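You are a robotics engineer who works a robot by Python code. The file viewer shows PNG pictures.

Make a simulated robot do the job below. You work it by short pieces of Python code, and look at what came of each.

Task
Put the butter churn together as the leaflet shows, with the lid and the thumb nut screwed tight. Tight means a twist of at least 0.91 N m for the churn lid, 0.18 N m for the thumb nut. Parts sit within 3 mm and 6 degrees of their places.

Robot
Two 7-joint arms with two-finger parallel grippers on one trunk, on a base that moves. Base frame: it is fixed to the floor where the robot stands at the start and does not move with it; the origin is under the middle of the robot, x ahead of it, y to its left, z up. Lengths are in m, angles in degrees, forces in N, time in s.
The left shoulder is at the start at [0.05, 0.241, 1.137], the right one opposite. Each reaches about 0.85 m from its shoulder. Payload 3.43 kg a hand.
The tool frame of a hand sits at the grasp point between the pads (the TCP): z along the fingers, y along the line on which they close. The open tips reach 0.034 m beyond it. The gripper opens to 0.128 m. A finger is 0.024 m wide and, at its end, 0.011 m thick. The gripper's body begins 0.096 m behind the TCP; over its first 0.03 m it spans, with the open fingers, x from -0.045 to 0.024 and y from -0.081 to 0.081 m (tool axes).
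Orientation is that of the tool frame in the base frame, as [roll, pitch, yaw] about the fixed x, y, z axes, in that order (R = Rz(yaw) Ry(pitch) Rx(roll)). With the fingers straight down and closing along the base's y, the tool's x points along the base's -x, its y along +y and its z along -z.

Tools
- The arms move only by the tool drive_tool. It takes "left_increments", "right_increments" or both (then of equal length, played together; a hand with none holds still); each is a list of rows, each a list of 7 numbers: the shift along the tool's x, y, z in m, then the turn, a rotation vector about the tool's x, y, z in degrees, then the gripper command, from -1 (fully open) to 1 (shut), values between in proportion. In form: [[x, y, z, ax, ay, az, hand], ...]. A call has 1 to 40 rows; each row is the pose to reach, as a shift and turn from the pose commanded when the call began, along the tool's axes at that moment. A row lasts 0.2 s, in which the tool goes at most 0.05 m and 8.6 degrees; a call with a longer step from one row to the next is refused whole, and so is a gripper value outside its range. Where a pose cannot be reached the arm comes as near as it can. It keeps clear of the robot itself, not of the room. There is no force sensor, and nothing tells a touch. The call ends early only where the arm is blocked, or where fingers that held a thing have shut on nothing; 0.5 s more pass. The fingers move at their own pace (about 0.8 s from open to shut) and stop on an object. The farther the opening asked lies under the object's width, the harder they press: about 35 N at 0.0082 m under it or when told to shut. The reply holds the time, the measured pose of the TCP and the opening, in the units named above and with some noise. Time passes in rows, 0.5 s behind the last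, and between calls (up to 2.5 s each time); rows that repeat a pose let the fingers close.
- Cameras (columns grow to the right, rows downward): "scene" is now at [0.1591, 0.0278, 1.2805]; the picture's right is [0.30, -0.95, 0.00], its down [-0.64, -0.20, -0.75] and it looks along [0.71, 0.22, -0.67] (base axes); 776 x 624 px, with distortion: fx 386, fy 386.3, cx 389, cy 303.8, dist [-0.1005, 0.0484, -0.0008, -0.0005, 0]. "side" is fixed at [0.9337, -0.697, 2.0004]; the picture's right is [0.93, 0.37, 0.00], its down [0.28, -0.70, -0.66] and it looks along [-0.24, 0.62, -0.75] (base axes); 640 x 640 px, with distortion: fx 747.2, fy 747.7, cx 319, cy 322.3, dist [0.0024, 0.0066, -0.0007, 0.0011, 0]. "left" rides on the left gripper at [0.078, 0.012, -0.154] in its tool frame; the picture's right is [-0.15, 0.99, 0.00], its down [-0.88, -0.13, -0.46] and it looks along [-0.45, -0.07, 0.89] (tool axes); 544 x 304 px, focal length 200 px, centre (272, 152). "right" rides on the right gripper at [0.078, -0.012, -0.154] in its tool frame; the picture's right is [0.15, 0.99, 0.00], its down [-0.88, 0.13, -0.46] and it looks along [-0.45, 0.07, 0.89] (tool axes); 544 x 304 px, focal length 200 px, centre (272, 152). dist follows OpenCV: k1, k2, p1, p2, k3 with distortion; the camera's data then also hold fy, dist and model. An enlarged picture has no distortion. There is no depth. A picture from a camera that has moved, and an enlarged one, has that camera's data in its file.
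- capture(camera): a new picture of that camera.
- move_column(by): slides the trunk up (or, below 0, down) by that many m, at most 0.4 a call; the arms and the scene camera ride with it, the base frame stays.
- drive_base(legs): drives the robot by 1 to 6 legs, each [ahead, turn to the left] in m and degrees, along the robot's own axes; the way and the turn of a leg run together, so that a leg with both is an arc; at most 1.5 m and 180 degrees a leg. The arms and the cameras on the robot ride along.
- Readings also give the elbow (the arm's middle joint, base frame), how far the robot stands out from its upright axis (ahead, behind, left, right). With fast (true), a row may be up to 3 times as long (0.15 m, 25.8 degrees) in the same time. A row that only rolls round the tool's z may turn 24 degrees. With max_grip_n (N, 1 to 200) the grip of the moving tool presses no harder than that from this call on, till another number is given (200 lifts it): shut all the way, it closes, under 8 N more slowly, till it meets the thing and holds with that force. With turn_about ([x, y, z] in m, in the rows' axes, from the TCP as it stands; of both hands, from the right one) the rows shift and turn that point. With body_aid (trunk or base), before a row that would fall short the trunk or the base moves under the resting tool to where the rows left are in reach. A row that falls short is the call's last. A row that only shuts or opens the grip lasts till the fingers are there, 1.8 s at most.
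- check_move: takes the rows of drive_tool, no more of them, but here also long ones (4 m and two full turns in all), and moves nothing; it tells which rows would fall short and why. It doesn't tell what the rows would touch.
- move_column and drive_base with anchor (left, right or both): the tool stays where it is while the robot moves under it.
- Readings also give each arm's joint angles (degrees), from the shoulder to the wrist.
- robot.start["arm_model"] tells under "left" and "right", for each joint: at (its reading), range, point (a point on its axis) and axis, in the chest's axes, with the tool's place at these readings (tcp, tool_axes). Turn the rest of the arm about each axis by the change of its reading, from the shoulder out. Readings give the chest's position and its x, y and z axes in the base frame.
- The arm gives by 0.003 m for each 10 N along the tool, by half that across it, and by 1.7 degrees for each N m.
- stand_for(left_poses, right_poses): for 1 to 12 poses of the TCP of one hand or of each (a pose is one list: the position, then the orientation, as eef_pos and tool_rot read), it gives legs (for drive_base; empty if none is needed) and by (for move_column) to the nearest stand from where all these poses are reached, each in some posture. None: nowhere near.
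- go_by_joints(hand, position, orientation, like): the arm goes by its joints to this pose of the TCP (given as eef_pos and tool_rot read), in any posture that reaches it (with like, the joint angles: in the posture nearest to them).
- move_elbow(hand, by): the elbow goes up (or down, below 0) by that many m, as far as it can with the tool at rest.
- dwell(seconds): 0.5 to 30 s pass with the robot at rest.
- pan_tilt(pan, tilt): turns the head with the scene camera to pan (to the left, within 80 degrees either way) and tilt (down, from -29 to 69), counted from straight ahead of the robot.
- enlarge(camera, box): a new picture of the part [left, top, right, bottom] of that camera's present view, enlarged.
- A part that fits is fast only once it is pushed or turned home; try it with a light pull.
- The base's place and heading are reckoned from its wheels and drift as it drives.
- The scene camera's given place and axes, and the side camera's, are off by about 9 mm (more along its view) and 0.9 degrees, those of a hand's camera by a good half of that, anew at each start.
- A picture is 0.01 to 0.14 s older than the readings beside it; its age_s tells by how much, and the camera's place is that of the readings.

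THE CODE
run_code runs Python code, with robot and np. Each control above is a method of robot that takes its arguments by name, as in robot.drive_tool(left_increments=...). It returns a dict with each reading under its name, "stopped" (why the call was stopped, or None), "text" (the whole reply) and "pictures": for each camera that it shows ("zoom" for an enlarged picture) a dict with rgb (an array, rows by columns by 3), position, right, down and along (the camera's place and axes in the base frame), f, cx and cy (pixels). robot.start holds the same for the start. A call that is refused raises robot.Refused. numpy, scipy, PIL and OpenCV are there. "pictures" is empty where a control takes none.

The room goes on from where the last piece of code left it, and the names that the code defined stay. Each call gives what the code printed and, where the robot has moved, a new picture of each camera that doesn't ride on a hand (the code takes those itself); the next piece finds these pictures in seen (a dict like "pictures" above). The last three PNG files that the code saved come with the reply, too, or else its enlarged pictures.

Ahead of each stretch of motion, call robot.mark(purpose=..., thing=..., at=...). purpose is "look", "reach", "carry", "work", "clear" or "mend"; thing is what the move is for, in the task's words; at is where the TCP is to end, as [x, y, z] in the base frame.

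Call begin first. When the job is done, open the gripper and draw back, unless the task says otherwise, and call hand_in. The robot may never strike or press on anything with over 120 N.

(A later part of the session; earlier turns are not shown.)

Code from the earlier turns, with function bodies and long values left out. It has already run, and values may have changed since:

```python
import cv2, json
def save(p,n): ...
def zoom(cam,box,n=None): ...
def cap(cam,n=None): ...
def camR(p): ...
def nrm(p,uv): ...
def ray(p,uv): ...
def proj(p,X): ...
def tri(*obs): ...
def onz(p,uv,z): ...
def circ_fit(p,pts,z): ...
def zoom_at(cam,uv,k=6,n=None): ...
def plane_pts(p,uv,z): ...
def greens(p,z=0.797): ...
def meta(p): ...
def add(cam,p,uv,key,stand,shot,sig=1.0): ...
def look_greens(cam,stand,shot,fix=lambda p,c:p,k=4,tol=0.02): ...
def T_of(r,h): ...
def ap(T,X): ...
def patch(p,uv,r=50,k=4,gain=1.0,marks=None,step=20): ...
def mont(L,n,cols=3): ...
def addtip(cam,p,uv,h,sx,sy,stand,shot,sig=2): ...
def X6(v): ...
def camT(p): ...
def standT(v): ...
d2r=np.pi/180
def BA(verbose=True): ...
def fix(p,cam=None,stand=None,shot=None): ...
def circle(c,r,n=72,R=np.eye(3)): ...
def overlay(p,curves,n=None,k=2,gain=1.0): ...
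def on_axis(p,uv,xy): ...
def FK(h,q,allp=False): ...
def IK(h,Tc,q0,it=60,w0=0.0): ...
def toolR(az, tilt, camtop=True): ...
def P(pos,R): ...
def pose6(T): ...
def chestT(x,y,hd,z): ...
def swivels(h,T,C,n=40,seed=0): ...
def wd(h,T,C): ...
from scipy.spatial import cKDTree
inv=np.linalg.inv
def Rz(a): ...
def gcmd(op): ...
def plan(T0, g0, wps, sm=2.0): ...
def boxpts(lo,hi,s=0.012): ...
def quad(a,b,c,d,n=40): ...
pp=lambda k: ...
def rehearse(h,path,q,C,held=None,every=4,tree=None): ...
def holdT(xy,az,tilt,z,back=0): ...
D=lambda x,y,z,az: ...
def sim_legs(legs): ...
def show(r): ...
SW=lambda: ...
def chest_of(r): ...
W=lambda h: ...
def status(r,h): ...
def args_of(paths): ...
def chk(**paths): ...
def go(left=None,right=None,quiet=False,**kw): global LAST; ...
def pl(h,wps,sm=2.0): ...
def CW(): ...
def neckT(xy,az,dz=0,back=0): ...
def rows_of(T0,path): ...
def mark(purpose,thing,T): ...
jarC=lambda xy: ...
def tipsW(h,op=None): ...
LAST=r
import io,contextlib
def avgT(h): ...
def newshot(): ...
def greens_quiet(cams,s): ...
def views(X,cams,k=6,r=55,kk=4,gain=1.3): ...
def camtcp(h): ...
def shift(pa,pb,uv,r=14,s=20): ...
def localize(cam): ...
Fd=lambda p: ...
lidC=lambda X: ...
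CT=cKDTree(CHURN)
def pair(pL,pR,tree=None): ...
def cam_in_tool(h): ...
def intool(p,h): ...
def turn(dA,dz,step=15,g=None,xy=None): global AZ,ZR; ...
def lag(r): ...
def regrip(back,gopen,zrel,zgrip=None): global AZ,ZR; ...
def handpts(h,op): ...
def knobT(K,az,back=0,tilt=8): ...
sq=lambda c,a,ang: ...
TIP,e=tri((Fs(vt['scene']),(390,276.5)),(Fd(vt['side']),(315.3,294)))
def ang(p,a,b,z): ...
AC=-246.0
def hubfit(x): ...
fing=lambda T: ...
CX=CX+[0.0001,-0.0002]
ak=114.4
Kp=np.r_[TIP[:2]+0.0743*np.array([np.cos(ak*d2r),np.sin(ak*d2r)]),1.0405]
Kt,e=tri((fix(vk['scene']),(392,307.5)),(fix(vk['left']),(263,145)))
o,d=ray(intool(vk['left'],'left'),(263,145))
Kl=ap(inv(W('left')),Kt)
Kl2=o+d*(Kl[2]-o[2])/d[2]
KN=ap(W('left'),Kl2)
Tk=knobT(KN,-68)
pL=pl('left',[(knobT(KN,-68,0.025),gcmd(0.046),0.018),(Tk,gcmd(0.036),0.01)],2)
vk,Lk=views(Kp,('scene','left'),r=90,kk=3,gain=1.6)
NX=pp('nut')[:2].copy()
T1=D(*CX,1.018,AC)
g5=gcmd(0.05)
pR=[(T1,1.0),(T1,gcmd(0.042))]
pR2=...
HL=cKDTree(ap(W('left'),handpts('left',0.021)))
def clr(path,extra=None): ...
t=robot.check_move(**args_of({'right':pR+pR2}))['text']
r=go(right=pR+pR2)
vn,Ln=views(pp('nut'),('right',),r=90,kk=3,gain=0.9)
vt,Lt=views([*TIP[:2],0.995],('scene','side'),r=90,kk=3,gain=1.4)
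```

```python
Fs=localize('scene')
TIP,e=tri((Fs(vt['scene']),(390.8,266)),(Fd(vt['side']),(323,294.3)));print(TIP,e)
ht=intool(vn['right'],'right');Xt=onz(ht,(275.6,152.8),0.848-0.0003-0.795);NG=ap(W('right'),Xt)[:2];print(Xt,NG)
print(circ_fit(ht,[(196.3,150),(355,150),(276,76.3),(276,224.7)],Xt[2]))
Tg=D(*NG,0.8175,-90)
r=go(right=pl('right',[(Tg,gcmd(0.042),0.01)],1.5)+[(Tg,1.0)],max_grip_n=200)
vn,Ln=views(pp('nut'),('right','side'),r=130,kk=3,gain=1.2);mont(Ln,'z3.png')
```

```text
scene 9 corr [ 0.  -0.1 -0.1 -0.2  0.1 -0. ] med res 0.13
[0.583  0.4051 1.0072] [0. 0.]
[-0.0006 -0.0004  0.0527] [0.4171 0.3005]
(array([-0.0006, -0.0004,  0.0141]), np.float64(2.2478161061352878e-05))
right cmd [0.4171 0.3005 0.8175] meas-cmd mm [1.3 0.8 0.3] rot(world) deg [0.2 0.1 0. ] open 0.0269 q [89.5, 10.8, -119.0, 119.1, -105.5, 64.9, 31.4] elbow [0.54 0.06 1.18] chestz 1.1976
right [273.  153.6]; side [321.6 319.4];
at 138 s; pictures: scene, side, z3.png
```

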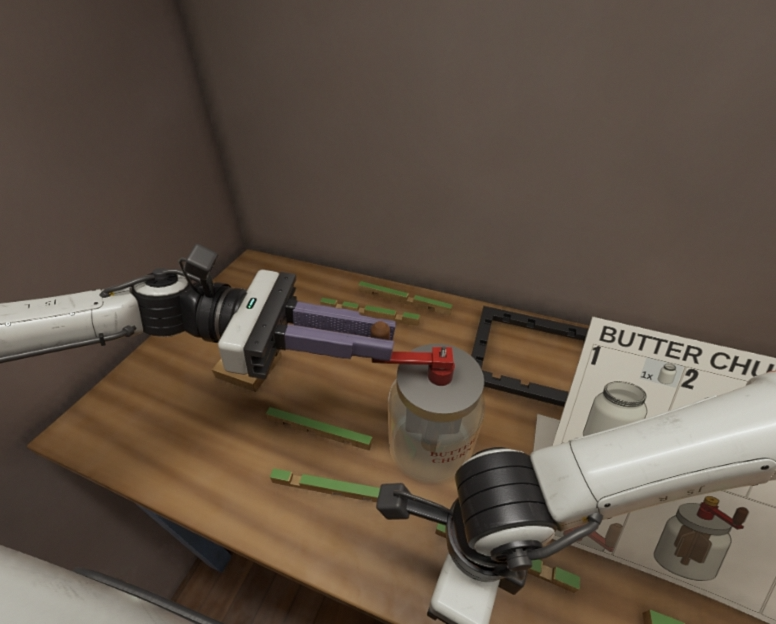

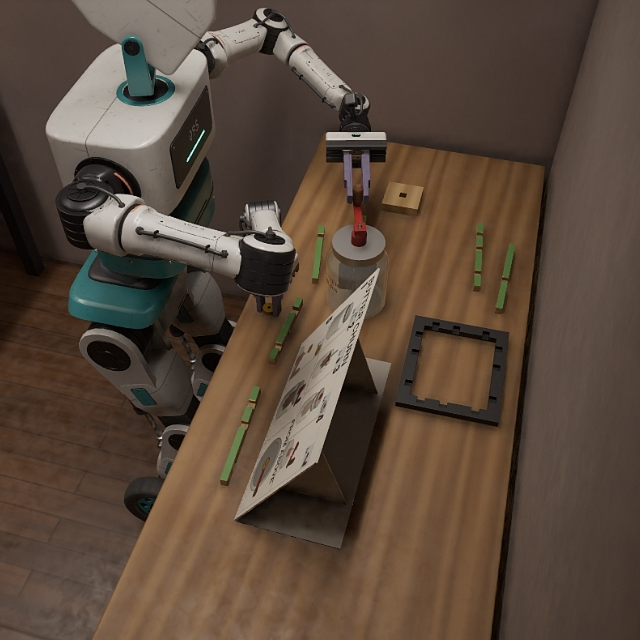

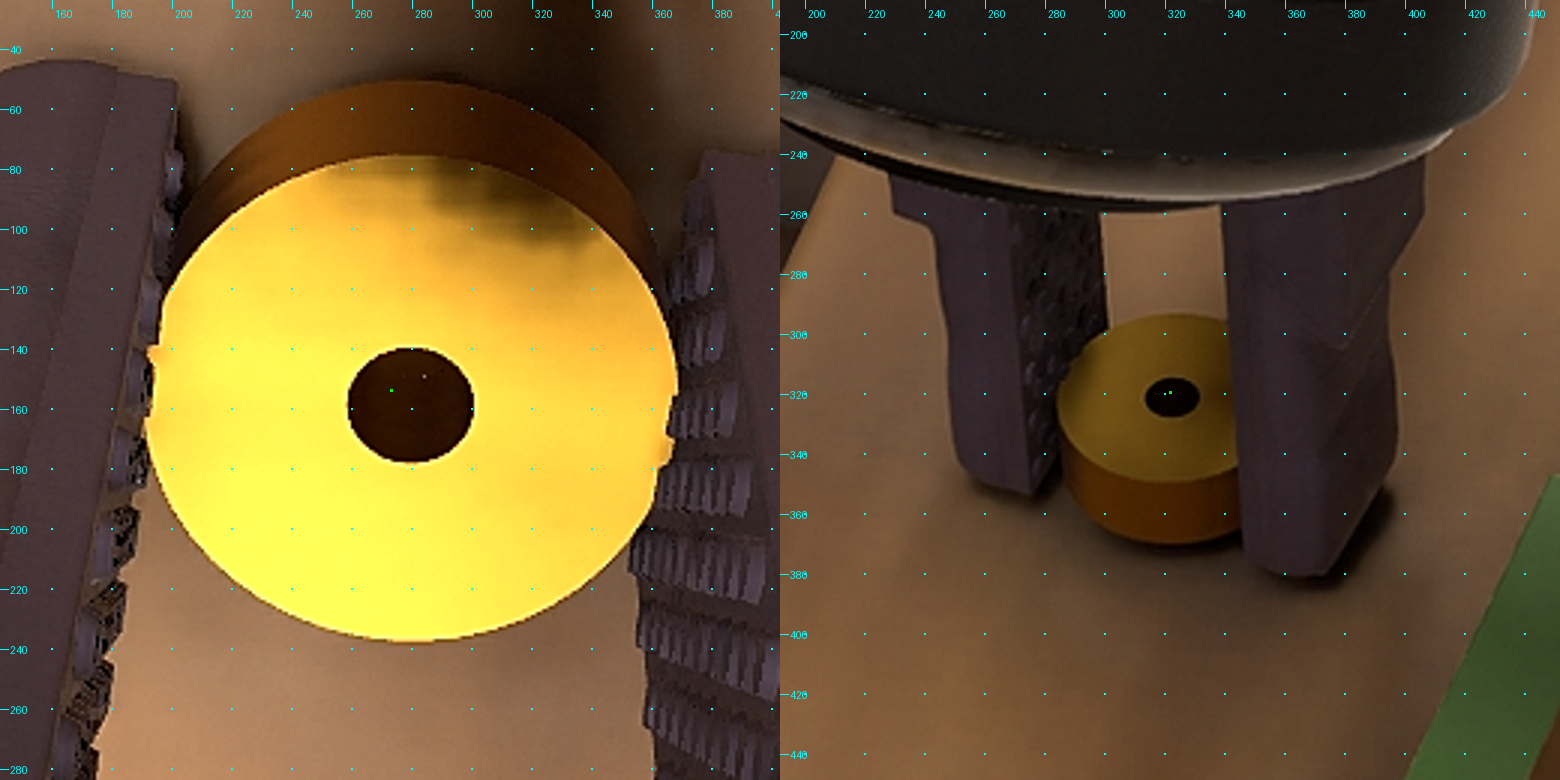

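```python
ht=intool(vn['right'],'right');NT=onz(ht,(279.6,158.7),0.0225);print('nut in tool',NT)
AN=62
pR=pl('right',[(D(*NG,0.85,-88),None,0.015),(D(0.445,0.305,0.98,-42),),(D(0.53,0.355,1.075,15),),(D(TIP[0]-0.004,TIP[1]-0.004,1.07,55),),(D(*TIP[:2],1.0495,AN),None,0.008)],2.5)
pc=[(T,gcmd(0.027)) for T,g in pR];clr(pc)
print('trunk',np.round([ap(inv(CW())@T,handpts('right',0.027))[:,0].min()-0.14 for T,g in pR],3))
t=robot.check_move(**args_of({'right':pR}))['text'];print(len(pR),t);assert 'every row' in t
assert min(CT.query(ap(T,handpts('right',0.027)))[0].min() for T,g in pR[:-4])>0.02
mark('carry','thumb nut',D(*TIP[:2],1.035,AN))
r=go(right=pR)
vt,Lt=views([*TIP[:2],1.017],('scene','side','left','right'),r=110,kk=3);mont(Lt,'z3.png',2)
```

```text
nut in tool [ 0.0001 -0.      0.0225]
churn [0.066 0.068 0.072 0.069 0.067 0.072 0.085 0.089 0.086 0.08  0.069 0.058 0.052 0.052 0.058 0.065 0.061 0.055 0.046 0.039 0.033 0.029 0.025 0.019
 0.017 0.016]
left [0.125 0.125 0.126 0.129 0.121 0.114 0.109 0.107 0.109 0.111 0.11  0.11  0.1   0.089 0.082 0.075 0.066 0.058 0.05  0.044 0.039 0.035 0.034 0.033
 0.033 0.033]
trunk [0.063 0.063 0.064 0.068 0.072 0.075 0.079 0.081 0.077 0.078 0.083 0.091 0.101 0.112 0.126 0.141 0.154 0.166 0.181 0.197 0.214 0.229 0.238 0.243
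 0.246 0.246]
26 every row is in reach
right cmd [0.583  0.4051 1.0495] meas-cmd mm [-0.6 -0.1  0. ] rot(world) deg [ 0.18 -0.09 -0.1 ] open 0.0269 q [102.0, 1.8, -89.3, 75.4, -78.7, 93.8, -158.4] elbow [0.52 0.11 1.26] chestz 1.1971
scene [384.3 314.1]; side [318.4 319.6]; left [270.4 151.1]; right [271.1 151.3];
at 143 s; pictures: scene, side, z3.png
```

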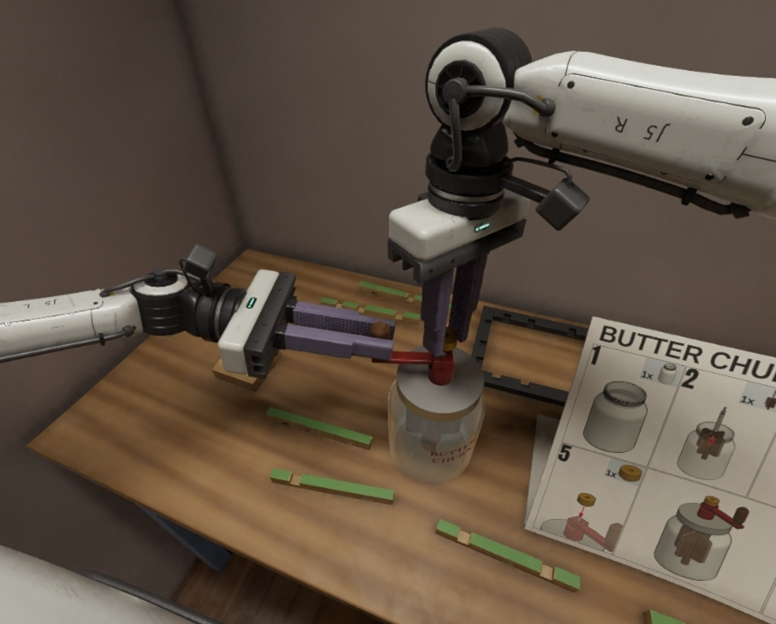

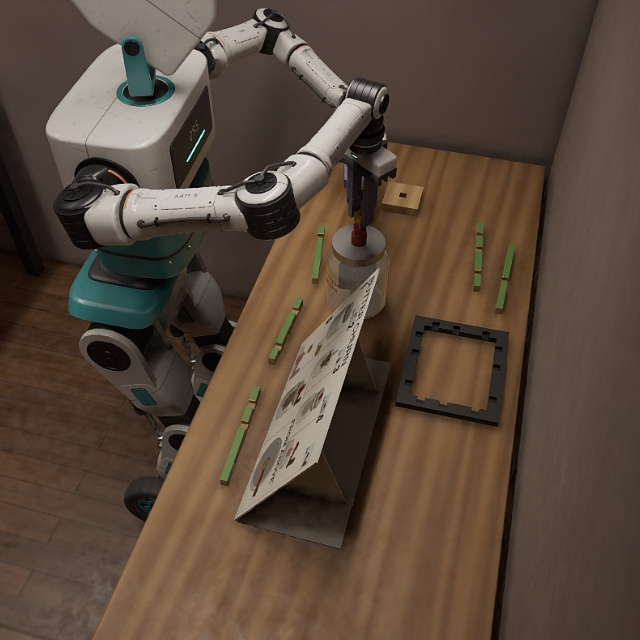

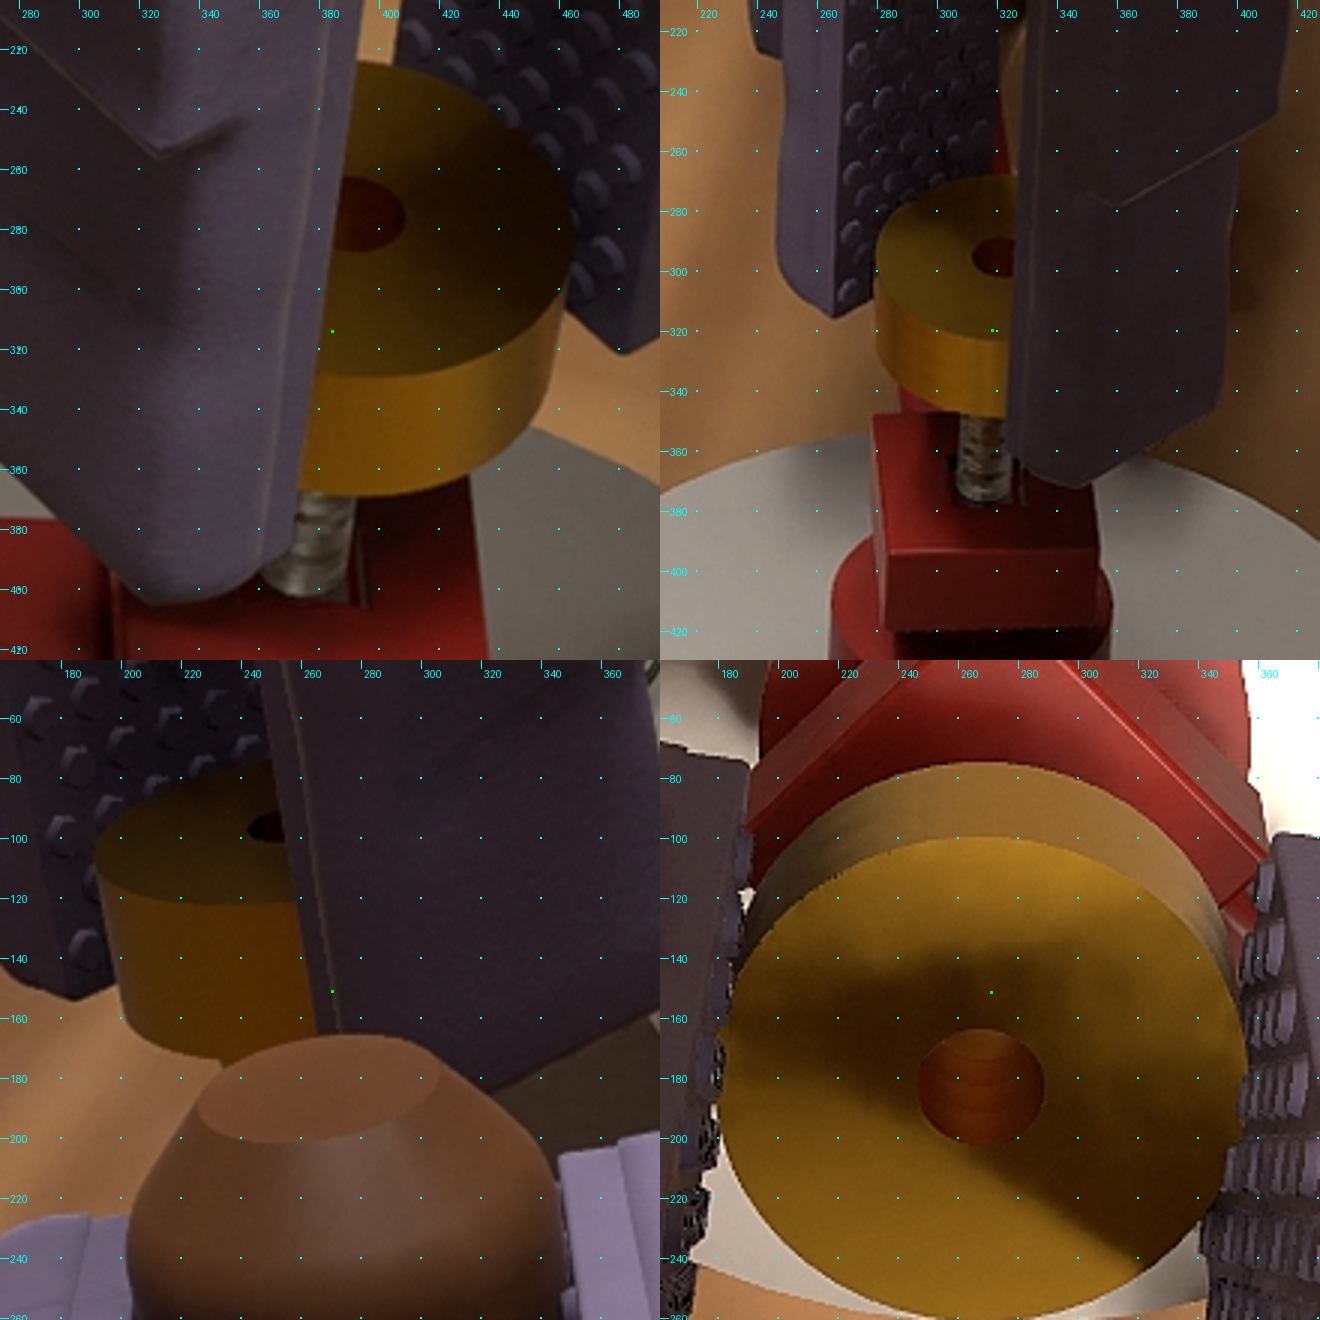

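```python
Fs=localize('scene')
Xn,e=tri((Fs(vt['scene']),(391.7,275)),(Fd(vt['side']),(321.2,295.3)));print(Xn,e,Xn-TIP)
print('stud base pred',proj(Fs(vt['scene']),[*TIP[:2],0.994]),proj(Fd(vt['side']),[*TIP[:2],0.994]))
Xs,e=tri((Fs(vt['scene']),(374.8,392)),(Fd(vt['side']),(315.3,371.3)));print(Xs,e)
off=Xn[:2]-(TIP[:2]+Xs[:2])/2;print('off',off)
assert np.linalg.norm(off)<0.002
AX=TIP[:2]-off;AZ=AN;ZR=1.040
r=go(right=pl('right',[(D(*AX,1.0475,AN),None,0.0015),(D(*AX,ZR,AN),None,0.002)],1.5));camtcp('right');lag(r)
vt2,Lt=views([*TIP[:2],1.017],('scene','side','right'),r=110,kk=2);mont(Lt,'z3.png',3)
print(shift(vt['side'],vt2['side'],(312,298),12,30))
```

```text
scene 11 corr [ 0.1  0.  -0.2  0.   0.   0. ] med res 0.13
[0.5835 0.4048 1.0277] [0.0002 0.0002] [ 0.0005 -0.0003  0.0206]
stud base pred [373.0972 392.6628] [315.6357 371.9461]
[0.583  0.4047 0.9945] [0. 0.]
off [ 0.0005 -0.0001]
right cmd [0.5825 0.4052 1.04  ] meas-cmd mm [ 0.3 -0.2 -0.5] rot(world) deg [ 0.14  0.04 -0.2 ] open 0.0269 q [101.1, 2.0, -89.9, 76.0, -79.3, 93.0, -158.0] elbow [0.52 0.11 1.25] chestz 1.1971
right cam-cmd [-0.1  0.8  0.5] fk-cmd [ 1.1 -0.1  1. ]
az 62 z 1.0400 R [ 0.3 -0.2 -0.5] [ 0.14  0.04 -0.2 ] 0.0269 q7 -158.0 | L [ 0.1  0.1 -0.7] [ 0.11 -0.01 -0.1 ] 0.0211
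scene [384.9 308.3]; side [318.4 319.6]; right [272.4 152. ]; 
[-1.7  21.7   0.95]
at 145 s; pictures: scene, side, z3.png
```

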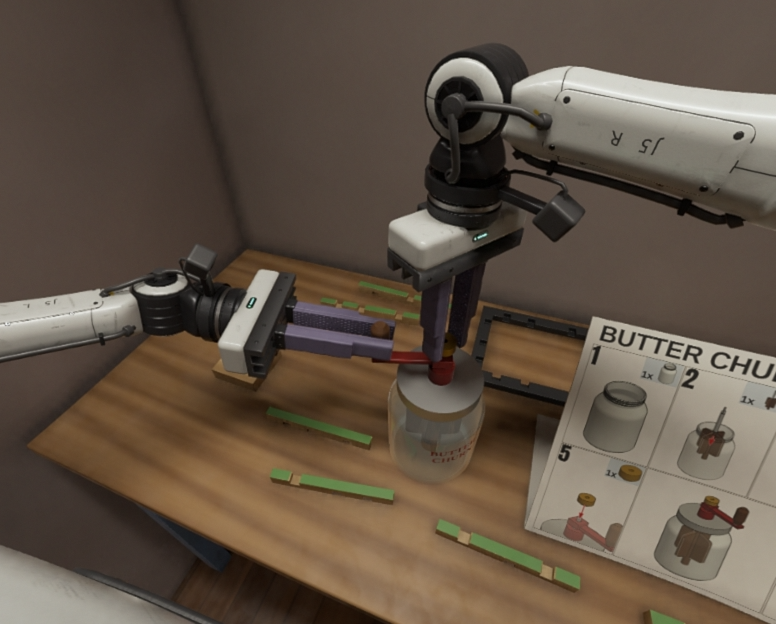

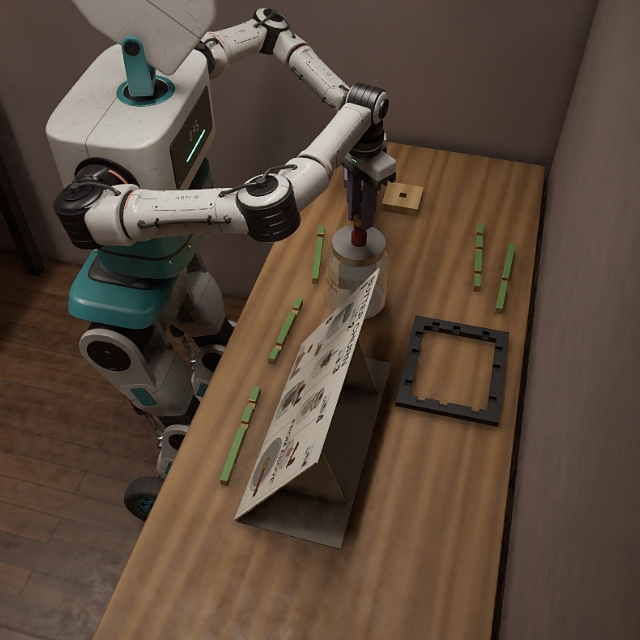

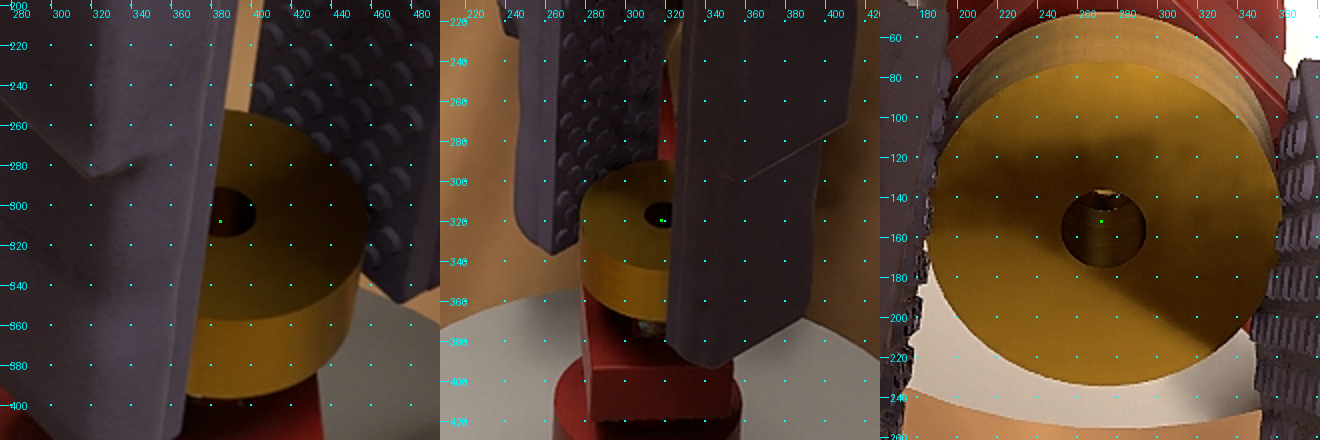

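```python
mark('work','thumb nut',D(*AX,1.032,AN))
ZR=1.0335
r=go(right=pl('right',[(D(*AX,ZR,AN),None,0.002)],1.5));camtcp('right');lag(r)
vt3,Lt=views([*TIP[:2],1.017],('scene','side','right'),r=110,kk=2);mont(Lt,'z3.png',3)
print(shift(vt2['side'],vt3['side'],(310,320),12,30))
```

```text
right cmd [0.5825 0.4052 1.0335] meas-cmd mm [-0.6 -0.5  3.3] rot(world) deg [ 0.   0.  -0.2] open 0.0269 q [100.8, 1.8, -90.1, 75.9, -79.5, 92.8, -158.0] elbow [0.52 0.11 1.25] chestz 1.1966
right cam-cmd [0.2 0.6 4.4] fk-cmd [-0.4  0.6  4.1]
az 62 z 1.0335 R [-0.6 -0.5  3.3] [ 0.   0.  -0.2] 0.0269 q7 -158.0 | L [-0.3 -0.  -0.6] [ 0.14 -0.08  0.09] 0.0211
scene [384.4 313.6]; side [318.4 319.6]; right [274.  152.5]; 
[-2.37  6.47  0.98]
at 146 s; pictures: scene, side, z3.png
```

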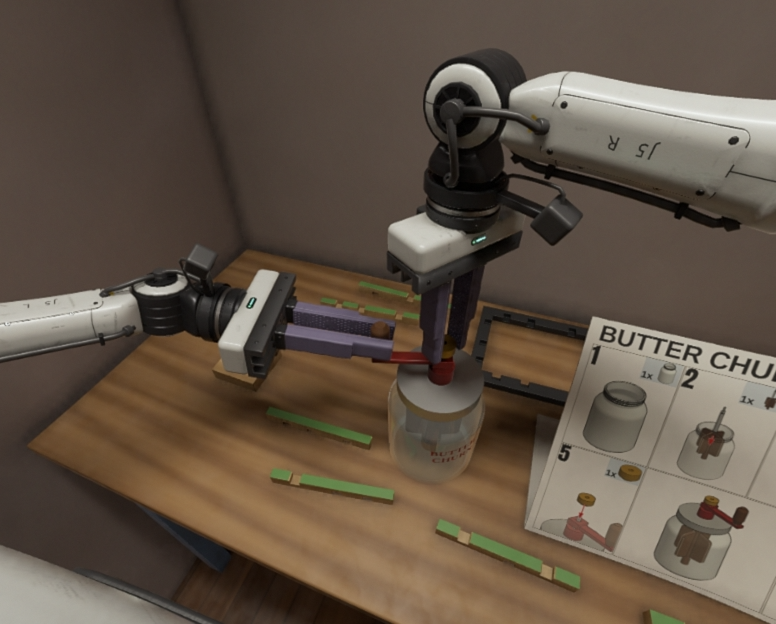

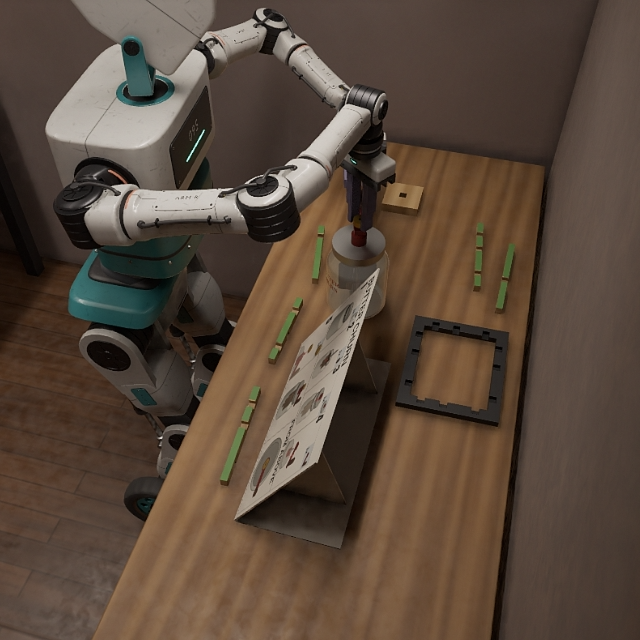

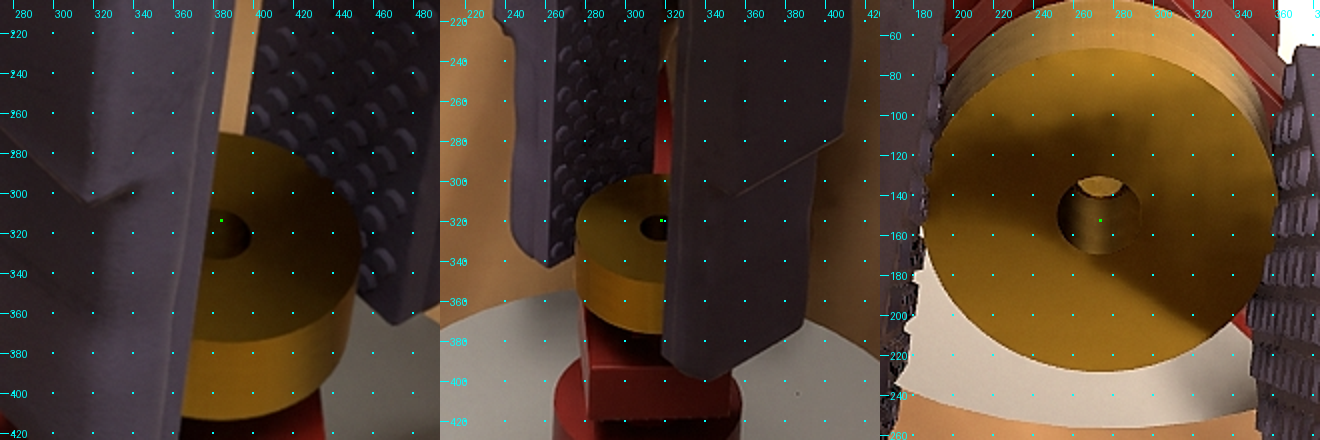

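```python
def nutz(show=None):
    F=localize_q('scene');res=[];L=[]
    v,L=views([*TIP[:2],1.012],('scene','side','right'),r=110,kk=2,gain=1.6)
    if show: mont(L,show,3)
    return F,v
def localize_q(c):
    with contextlib.redirect_stdout(io.StringIO()): return localize(c)
AX=AX+[0.0003,0]
turn(-180,0.0005,step=20)
Fa,va=nutz('z1.png');print('sink px',shift(vt3['side'],va['side'],(308,326),12,20))
l,_=turn(-140,-0.0004,step=20)
Fb,vb=nutz('z2.png')
```

```text
az -118 z 1.0340 R [-1.4 -0.1  3.3] [0.18 0.13 0.4 ] 0.0269 q7 18.8 | L [-0.1  0.1 -0.6] [ 0.13 -0.05 -0.11] 0.0211
scene [382.1 313.7]; side [320.7 319.1]; right [271.  153.9]; 
sink px [  2.81 -11.13   0.88]
az -258 z 1.0336 R [-1.4 -0.5  3.3] [0.08 0.12 0.3 ] 0.0269 q7 151.7 | L [-0.2  0.1 -0.6] [ 0.13 -0.05 -0.11] 0.021
scene [382.6 310.9]; side [320.7 319.1]; right [273.  151.3];
at 150 s; pictures: scene, side, z1.png, z2.png
```

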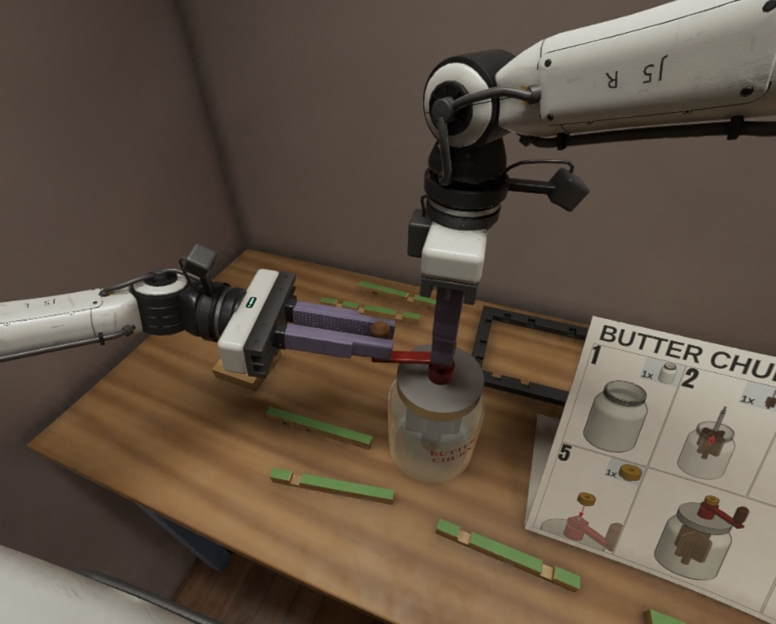

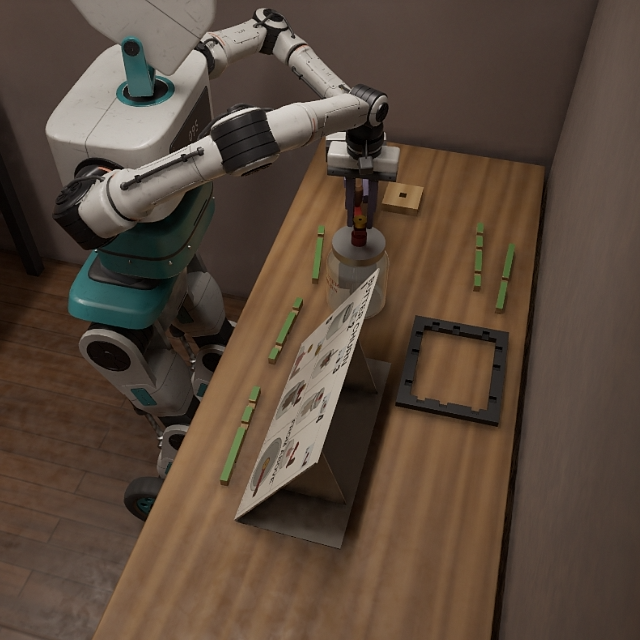

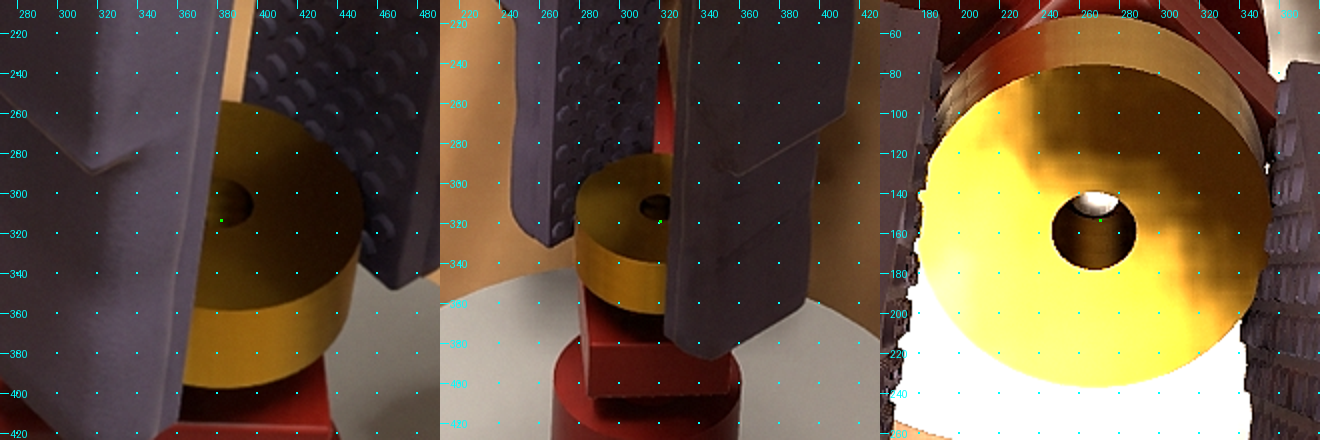

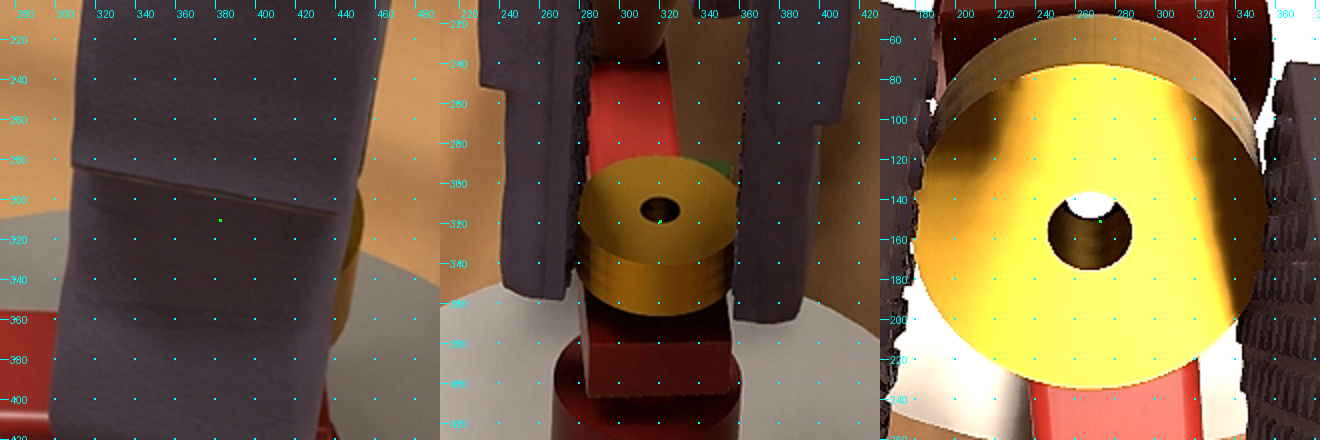

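```python
def stud_depth(p):
    # depth of the stud's end below the nut's top, from the edges along the line of sight through the bore
    q=intool(p,'right');im=cv2.GaussianBlur(p['rgb'].astype(np.float32),(0,0),0.6)
    from scipy.ndimage import map_coordinates
    c=proj(q,[0,0,0.0225]);vv=np.arange(c[1]-32,c[1]+32,0.1)
    prof=lambda ch:np.mean([map_coordinates(im[...,ch],[vv,0*vv+c[0]+du],order=1) for du in(-2,-1,0,1,2)],0)
    R_,B_=prof(0),prof(2);gR,gB=np.gradient(R_),np.gradient(B_)
    far=vv[np.argmax(np.where(vv>c[1]+5,gR,-9))];st=vv[np.argmin(np.where((vv>far-34)&(vv<far-6),gB,9))]
    Pf=onz(q,(c[0],far),0.0225);o,d=ray(q,(c[0],st));hd=d[:2]/np.linalg.norm(d[:2])
    tgt=(Pf[:2]-o[:2])@hd-(0.0033-0.002);return round((o[2]+tgt*d[2]/np.linalg.norm(d[:2])-0.0225)*1e3,2)
print([stud_depth(v['right']) for v in(vt2,vt3,va,vb)])
def regripN(back,zrel,F):
    global AZ,ZR
    g=gcmd(0.04);ZR=zrel;T=D(*AX,ZR,AZ);p=[(T,1.0),(T,g)];n=int(np.ceil(back/23))
    p+=[(D(*AX,zrel,AZ+back*i/n),g) for i in range(1,n+1)];AZ+=back
    r=go(right=p,quiet=True);lag(r)
    pz=zoom_at('right',proj(fix(cap('right'),'right'),[*TIP[:2],1.012]))
    return pz
AX=AX+[-0.0003,0]
pz=regripN(316,1.036,18)
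c=proj(intool(pz,'right'),[0,0,0.0225]);print(c);mont([patch(pz,c,110,3,1.5,c)],'z1.png')
```

```text
[np.float64(7.9), np.float64(0.6), np.float64(10.15), np.float64(7.05)]
az 58 z 1.0360 R [-0.7 -0.2  0.9] [0.41 0.1  0.1 ] 0.0397 q7 -154.3 | L [ 0.1  0.1 -0.8] [ 0.02 -0.04 -0.1 ] 0.021
[267.8406 156.1468]
at 154 s; pictures: scene, side, z1.png
```

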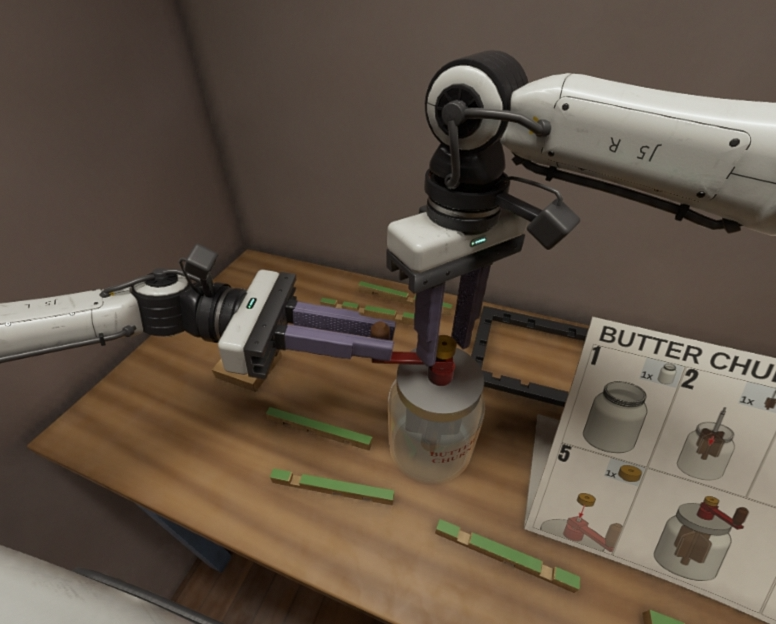

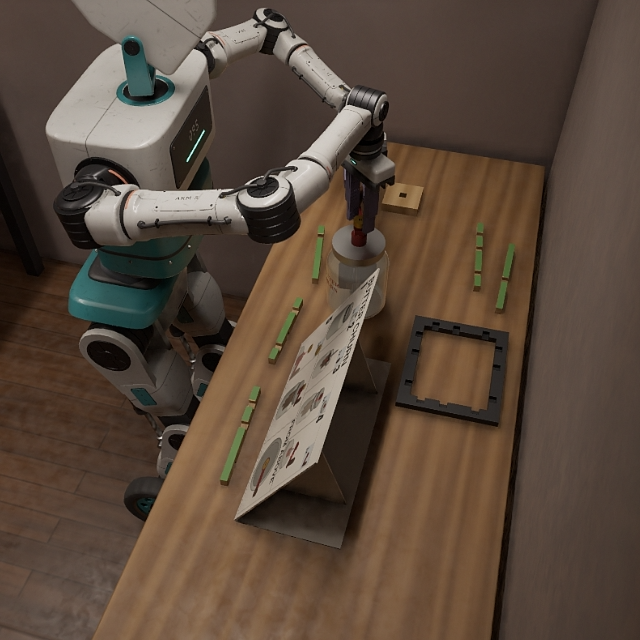

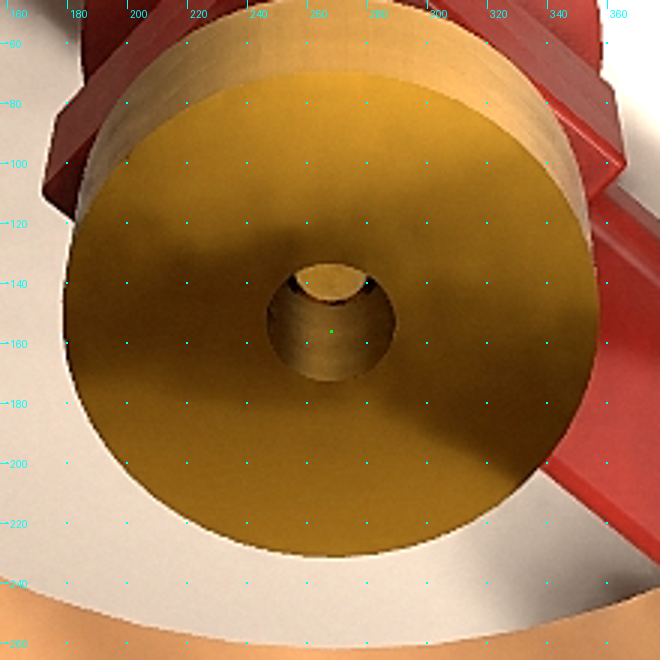

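```python
PZ=[pz];SD=[]
def hole_pic():
    return zoom_at('right',proj(fix(cap('right'),'right'),[*TIP[:2],1.012]))
uvN=proj(fix(cap('side'),'side'),[*TIP[:2],1.012])
def grip(F):
    r=go(right=[(W('right'),1.0)],quiet=True,max_grip_n=F);return lag(r)
grip(20);l,_=turn(-322,-0.0015,step=23);PZ.append(hole_pic());SD.append(zoom_at('side',uvN))
if l<0.6:
    PZ.append(regripN(326,1.035,20));grip(20);l,_=turn(-326,-0.0015,step=23.5);PZ.append(hole_pic());SD.append(zoom_at('side',uvN))
mont([patch(p,proj(intool(p,'right'),[0,0,0.0225]),35,5,1.2,step=10) for p in PZ],'z1.png',4)
mont([patch(p,(320,345),70,3,1.6,step=10) for p in [vb['side']]+SD],'z2.png',4)
print([(shift(vb['side'],p,(320,313),16,10),shift(vb['side'],p,(290,396),12,10)) for p in SD])
```

```text
az 58 z 1.0360 R [-0.7 -0.1  0.8] [0.41 0.1  0.  ] 0.027 q7 -154.3 | L [ 0.1  0.1 -0.8] [ 0.11 -0.01 -0.1 ] 0.0211
az -264 z 1.0345 R [0.1 0.7 0.2] [0.18 0.22 0.  ] 0.0265 q7 157.7 | L [-0.  -0.  -0.8] [ 0.02 -0.05 -0.1 ] 0.0211
az 62 z 1.0350 R [-0.1  0.5 -0.5] [ 0.31 -0.05  0.2 ] 0.0393 q7 -158.0 | L [ 0.1 -0.  -0.8] [ 0.01 -0.03 -0.3 ] 0.021
az 62 z 1.0350 R [-0.1  0.6 -0.5] [ 0.22 -0.01  0.1 ] 0.0266 q7 -158.1 | L [ 0.1  0.2 -0.8] [ 0.03 -0.06 -0.  ] 0.0211
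az -264 z 1.0335 R [-0.5 -1.   0.9] [ 0.18  0.22 -0.3 ] 0.0266 q7 158.2 | L [-0.   0.1 -0.9] [ 0.12 -0.03 -0.2 ] 0.0211
[(array([0.11, 2.36, 0.96]), array([-0.06, -0.5 ,  0.95])), (array([-0.43,  4.79,  0.96]), array([-0.75, -3.84,  0.89]))]
at 168 s; pictures: scene, side, z1.png, z2.png
```

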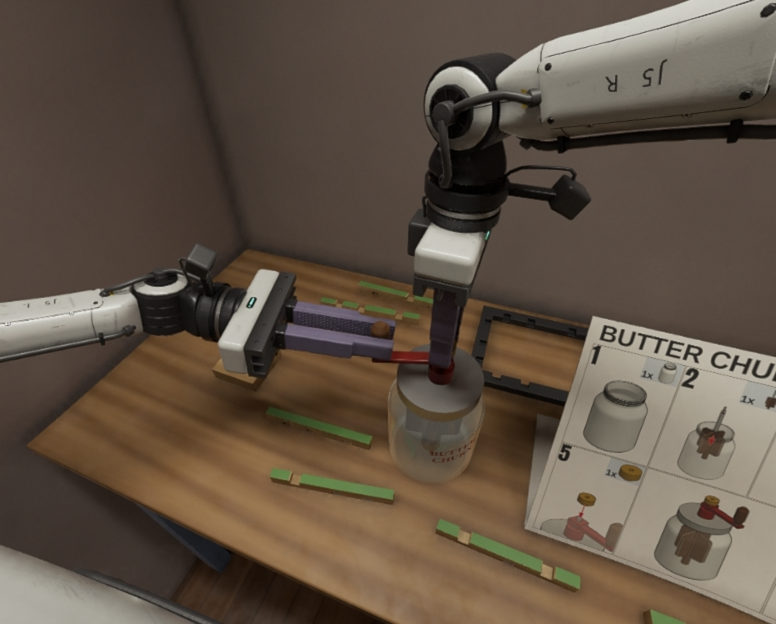

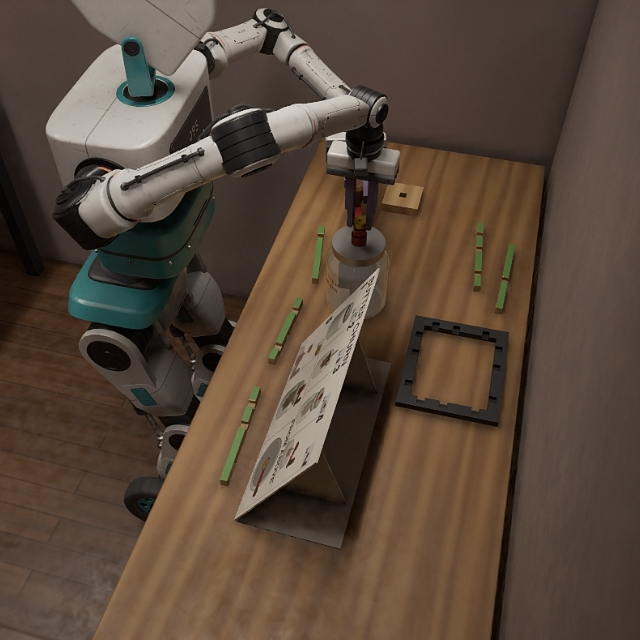

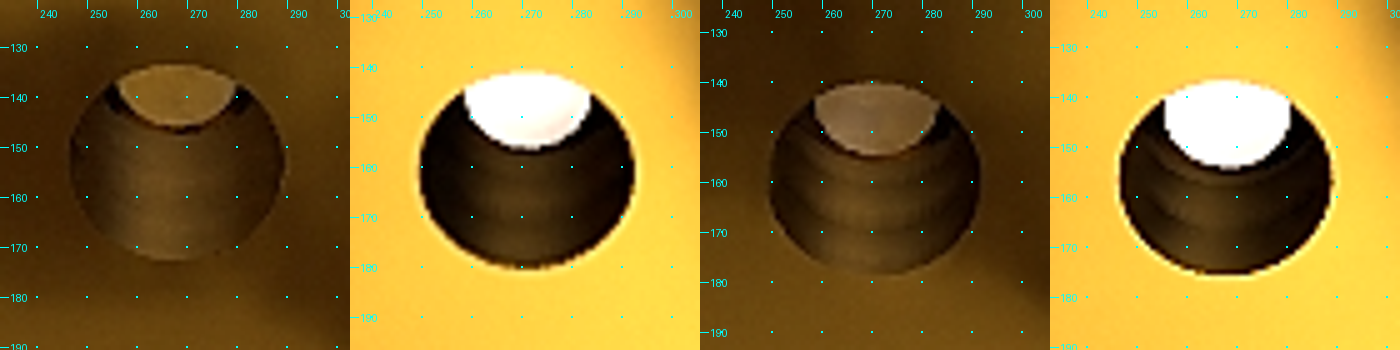

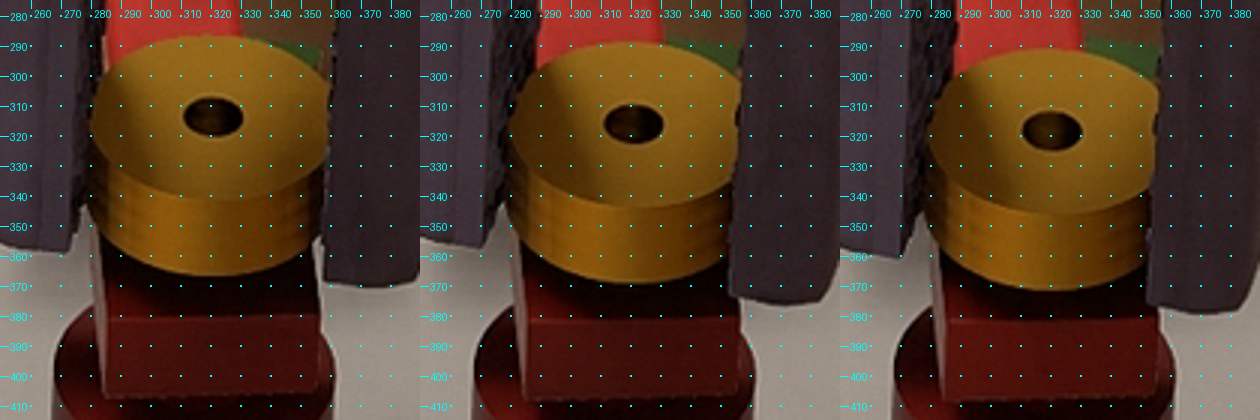

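```python
PZ.append(regripN(326,1.0342,20));grip(20)
for dA in(163,163):
    l,_=turn(-dA,-0.00075,step=23.5)
    if l>0.55: break
PZ.append(hole_pic());SD.append(zoom_at('side',uvN))
mont([patch(p,proj(intool(p,'right'),[0,0,0.0225]),35,5,1.2,step=10) for p in PZ[-3:]],'z1.png',4)
mont([patch(p,(320,345),70,3,1.6,step=10) for p in SD[-2:]],'z2.png',4)
print(shift(vb['side'],SD[-1],(320,313),16,12))
hl=zoom_at('left',proj(fix(cap('left'),'left'),[*TIP[:2],1.0]),5);save(np.clip(hl['rgb']*1.6,0,255),'z3.png')
```

```text
az 62 z 1.0342 R [-0.2 -0.6  0.6] [0.14 0.04 0.2 ] 0.0407 q7 -158.3 | L [ 0.1  0.1 -0.9] [ 0.12 -0.03 -0.  ] 0.0211
az 62 z 1.0342 R [-0.1 -0.6  0.5] [0.14 0.04 0.2 ] 0.0265 q7 -158.3 | L [ 0.1 -0.  -0.9] [ 0.03 -0.06 -0.  ] 0.0211
az -101 z 1.0334 R [-0.7 -1.1  0.9] [-0.26  0.25  0.2 ] 0.0265 q7 2.6 | L [-0.1  0.3 -0.8] [ 0.04 -0.09 -0.01] 0.0211
az -264 z 1.0327 R [-0.4  0.7  0.1] [ 0.41 -0.06  0.1 ] 0.0266 q7 159.1 | L [-0.1  0.1 -0.9] [ 0.03 -0.08 -0.01] 0.0211
[-0.64  6.22  0.95]
at 178 s; pictures: scene, side, z1.png, z2.png, z3.png
```

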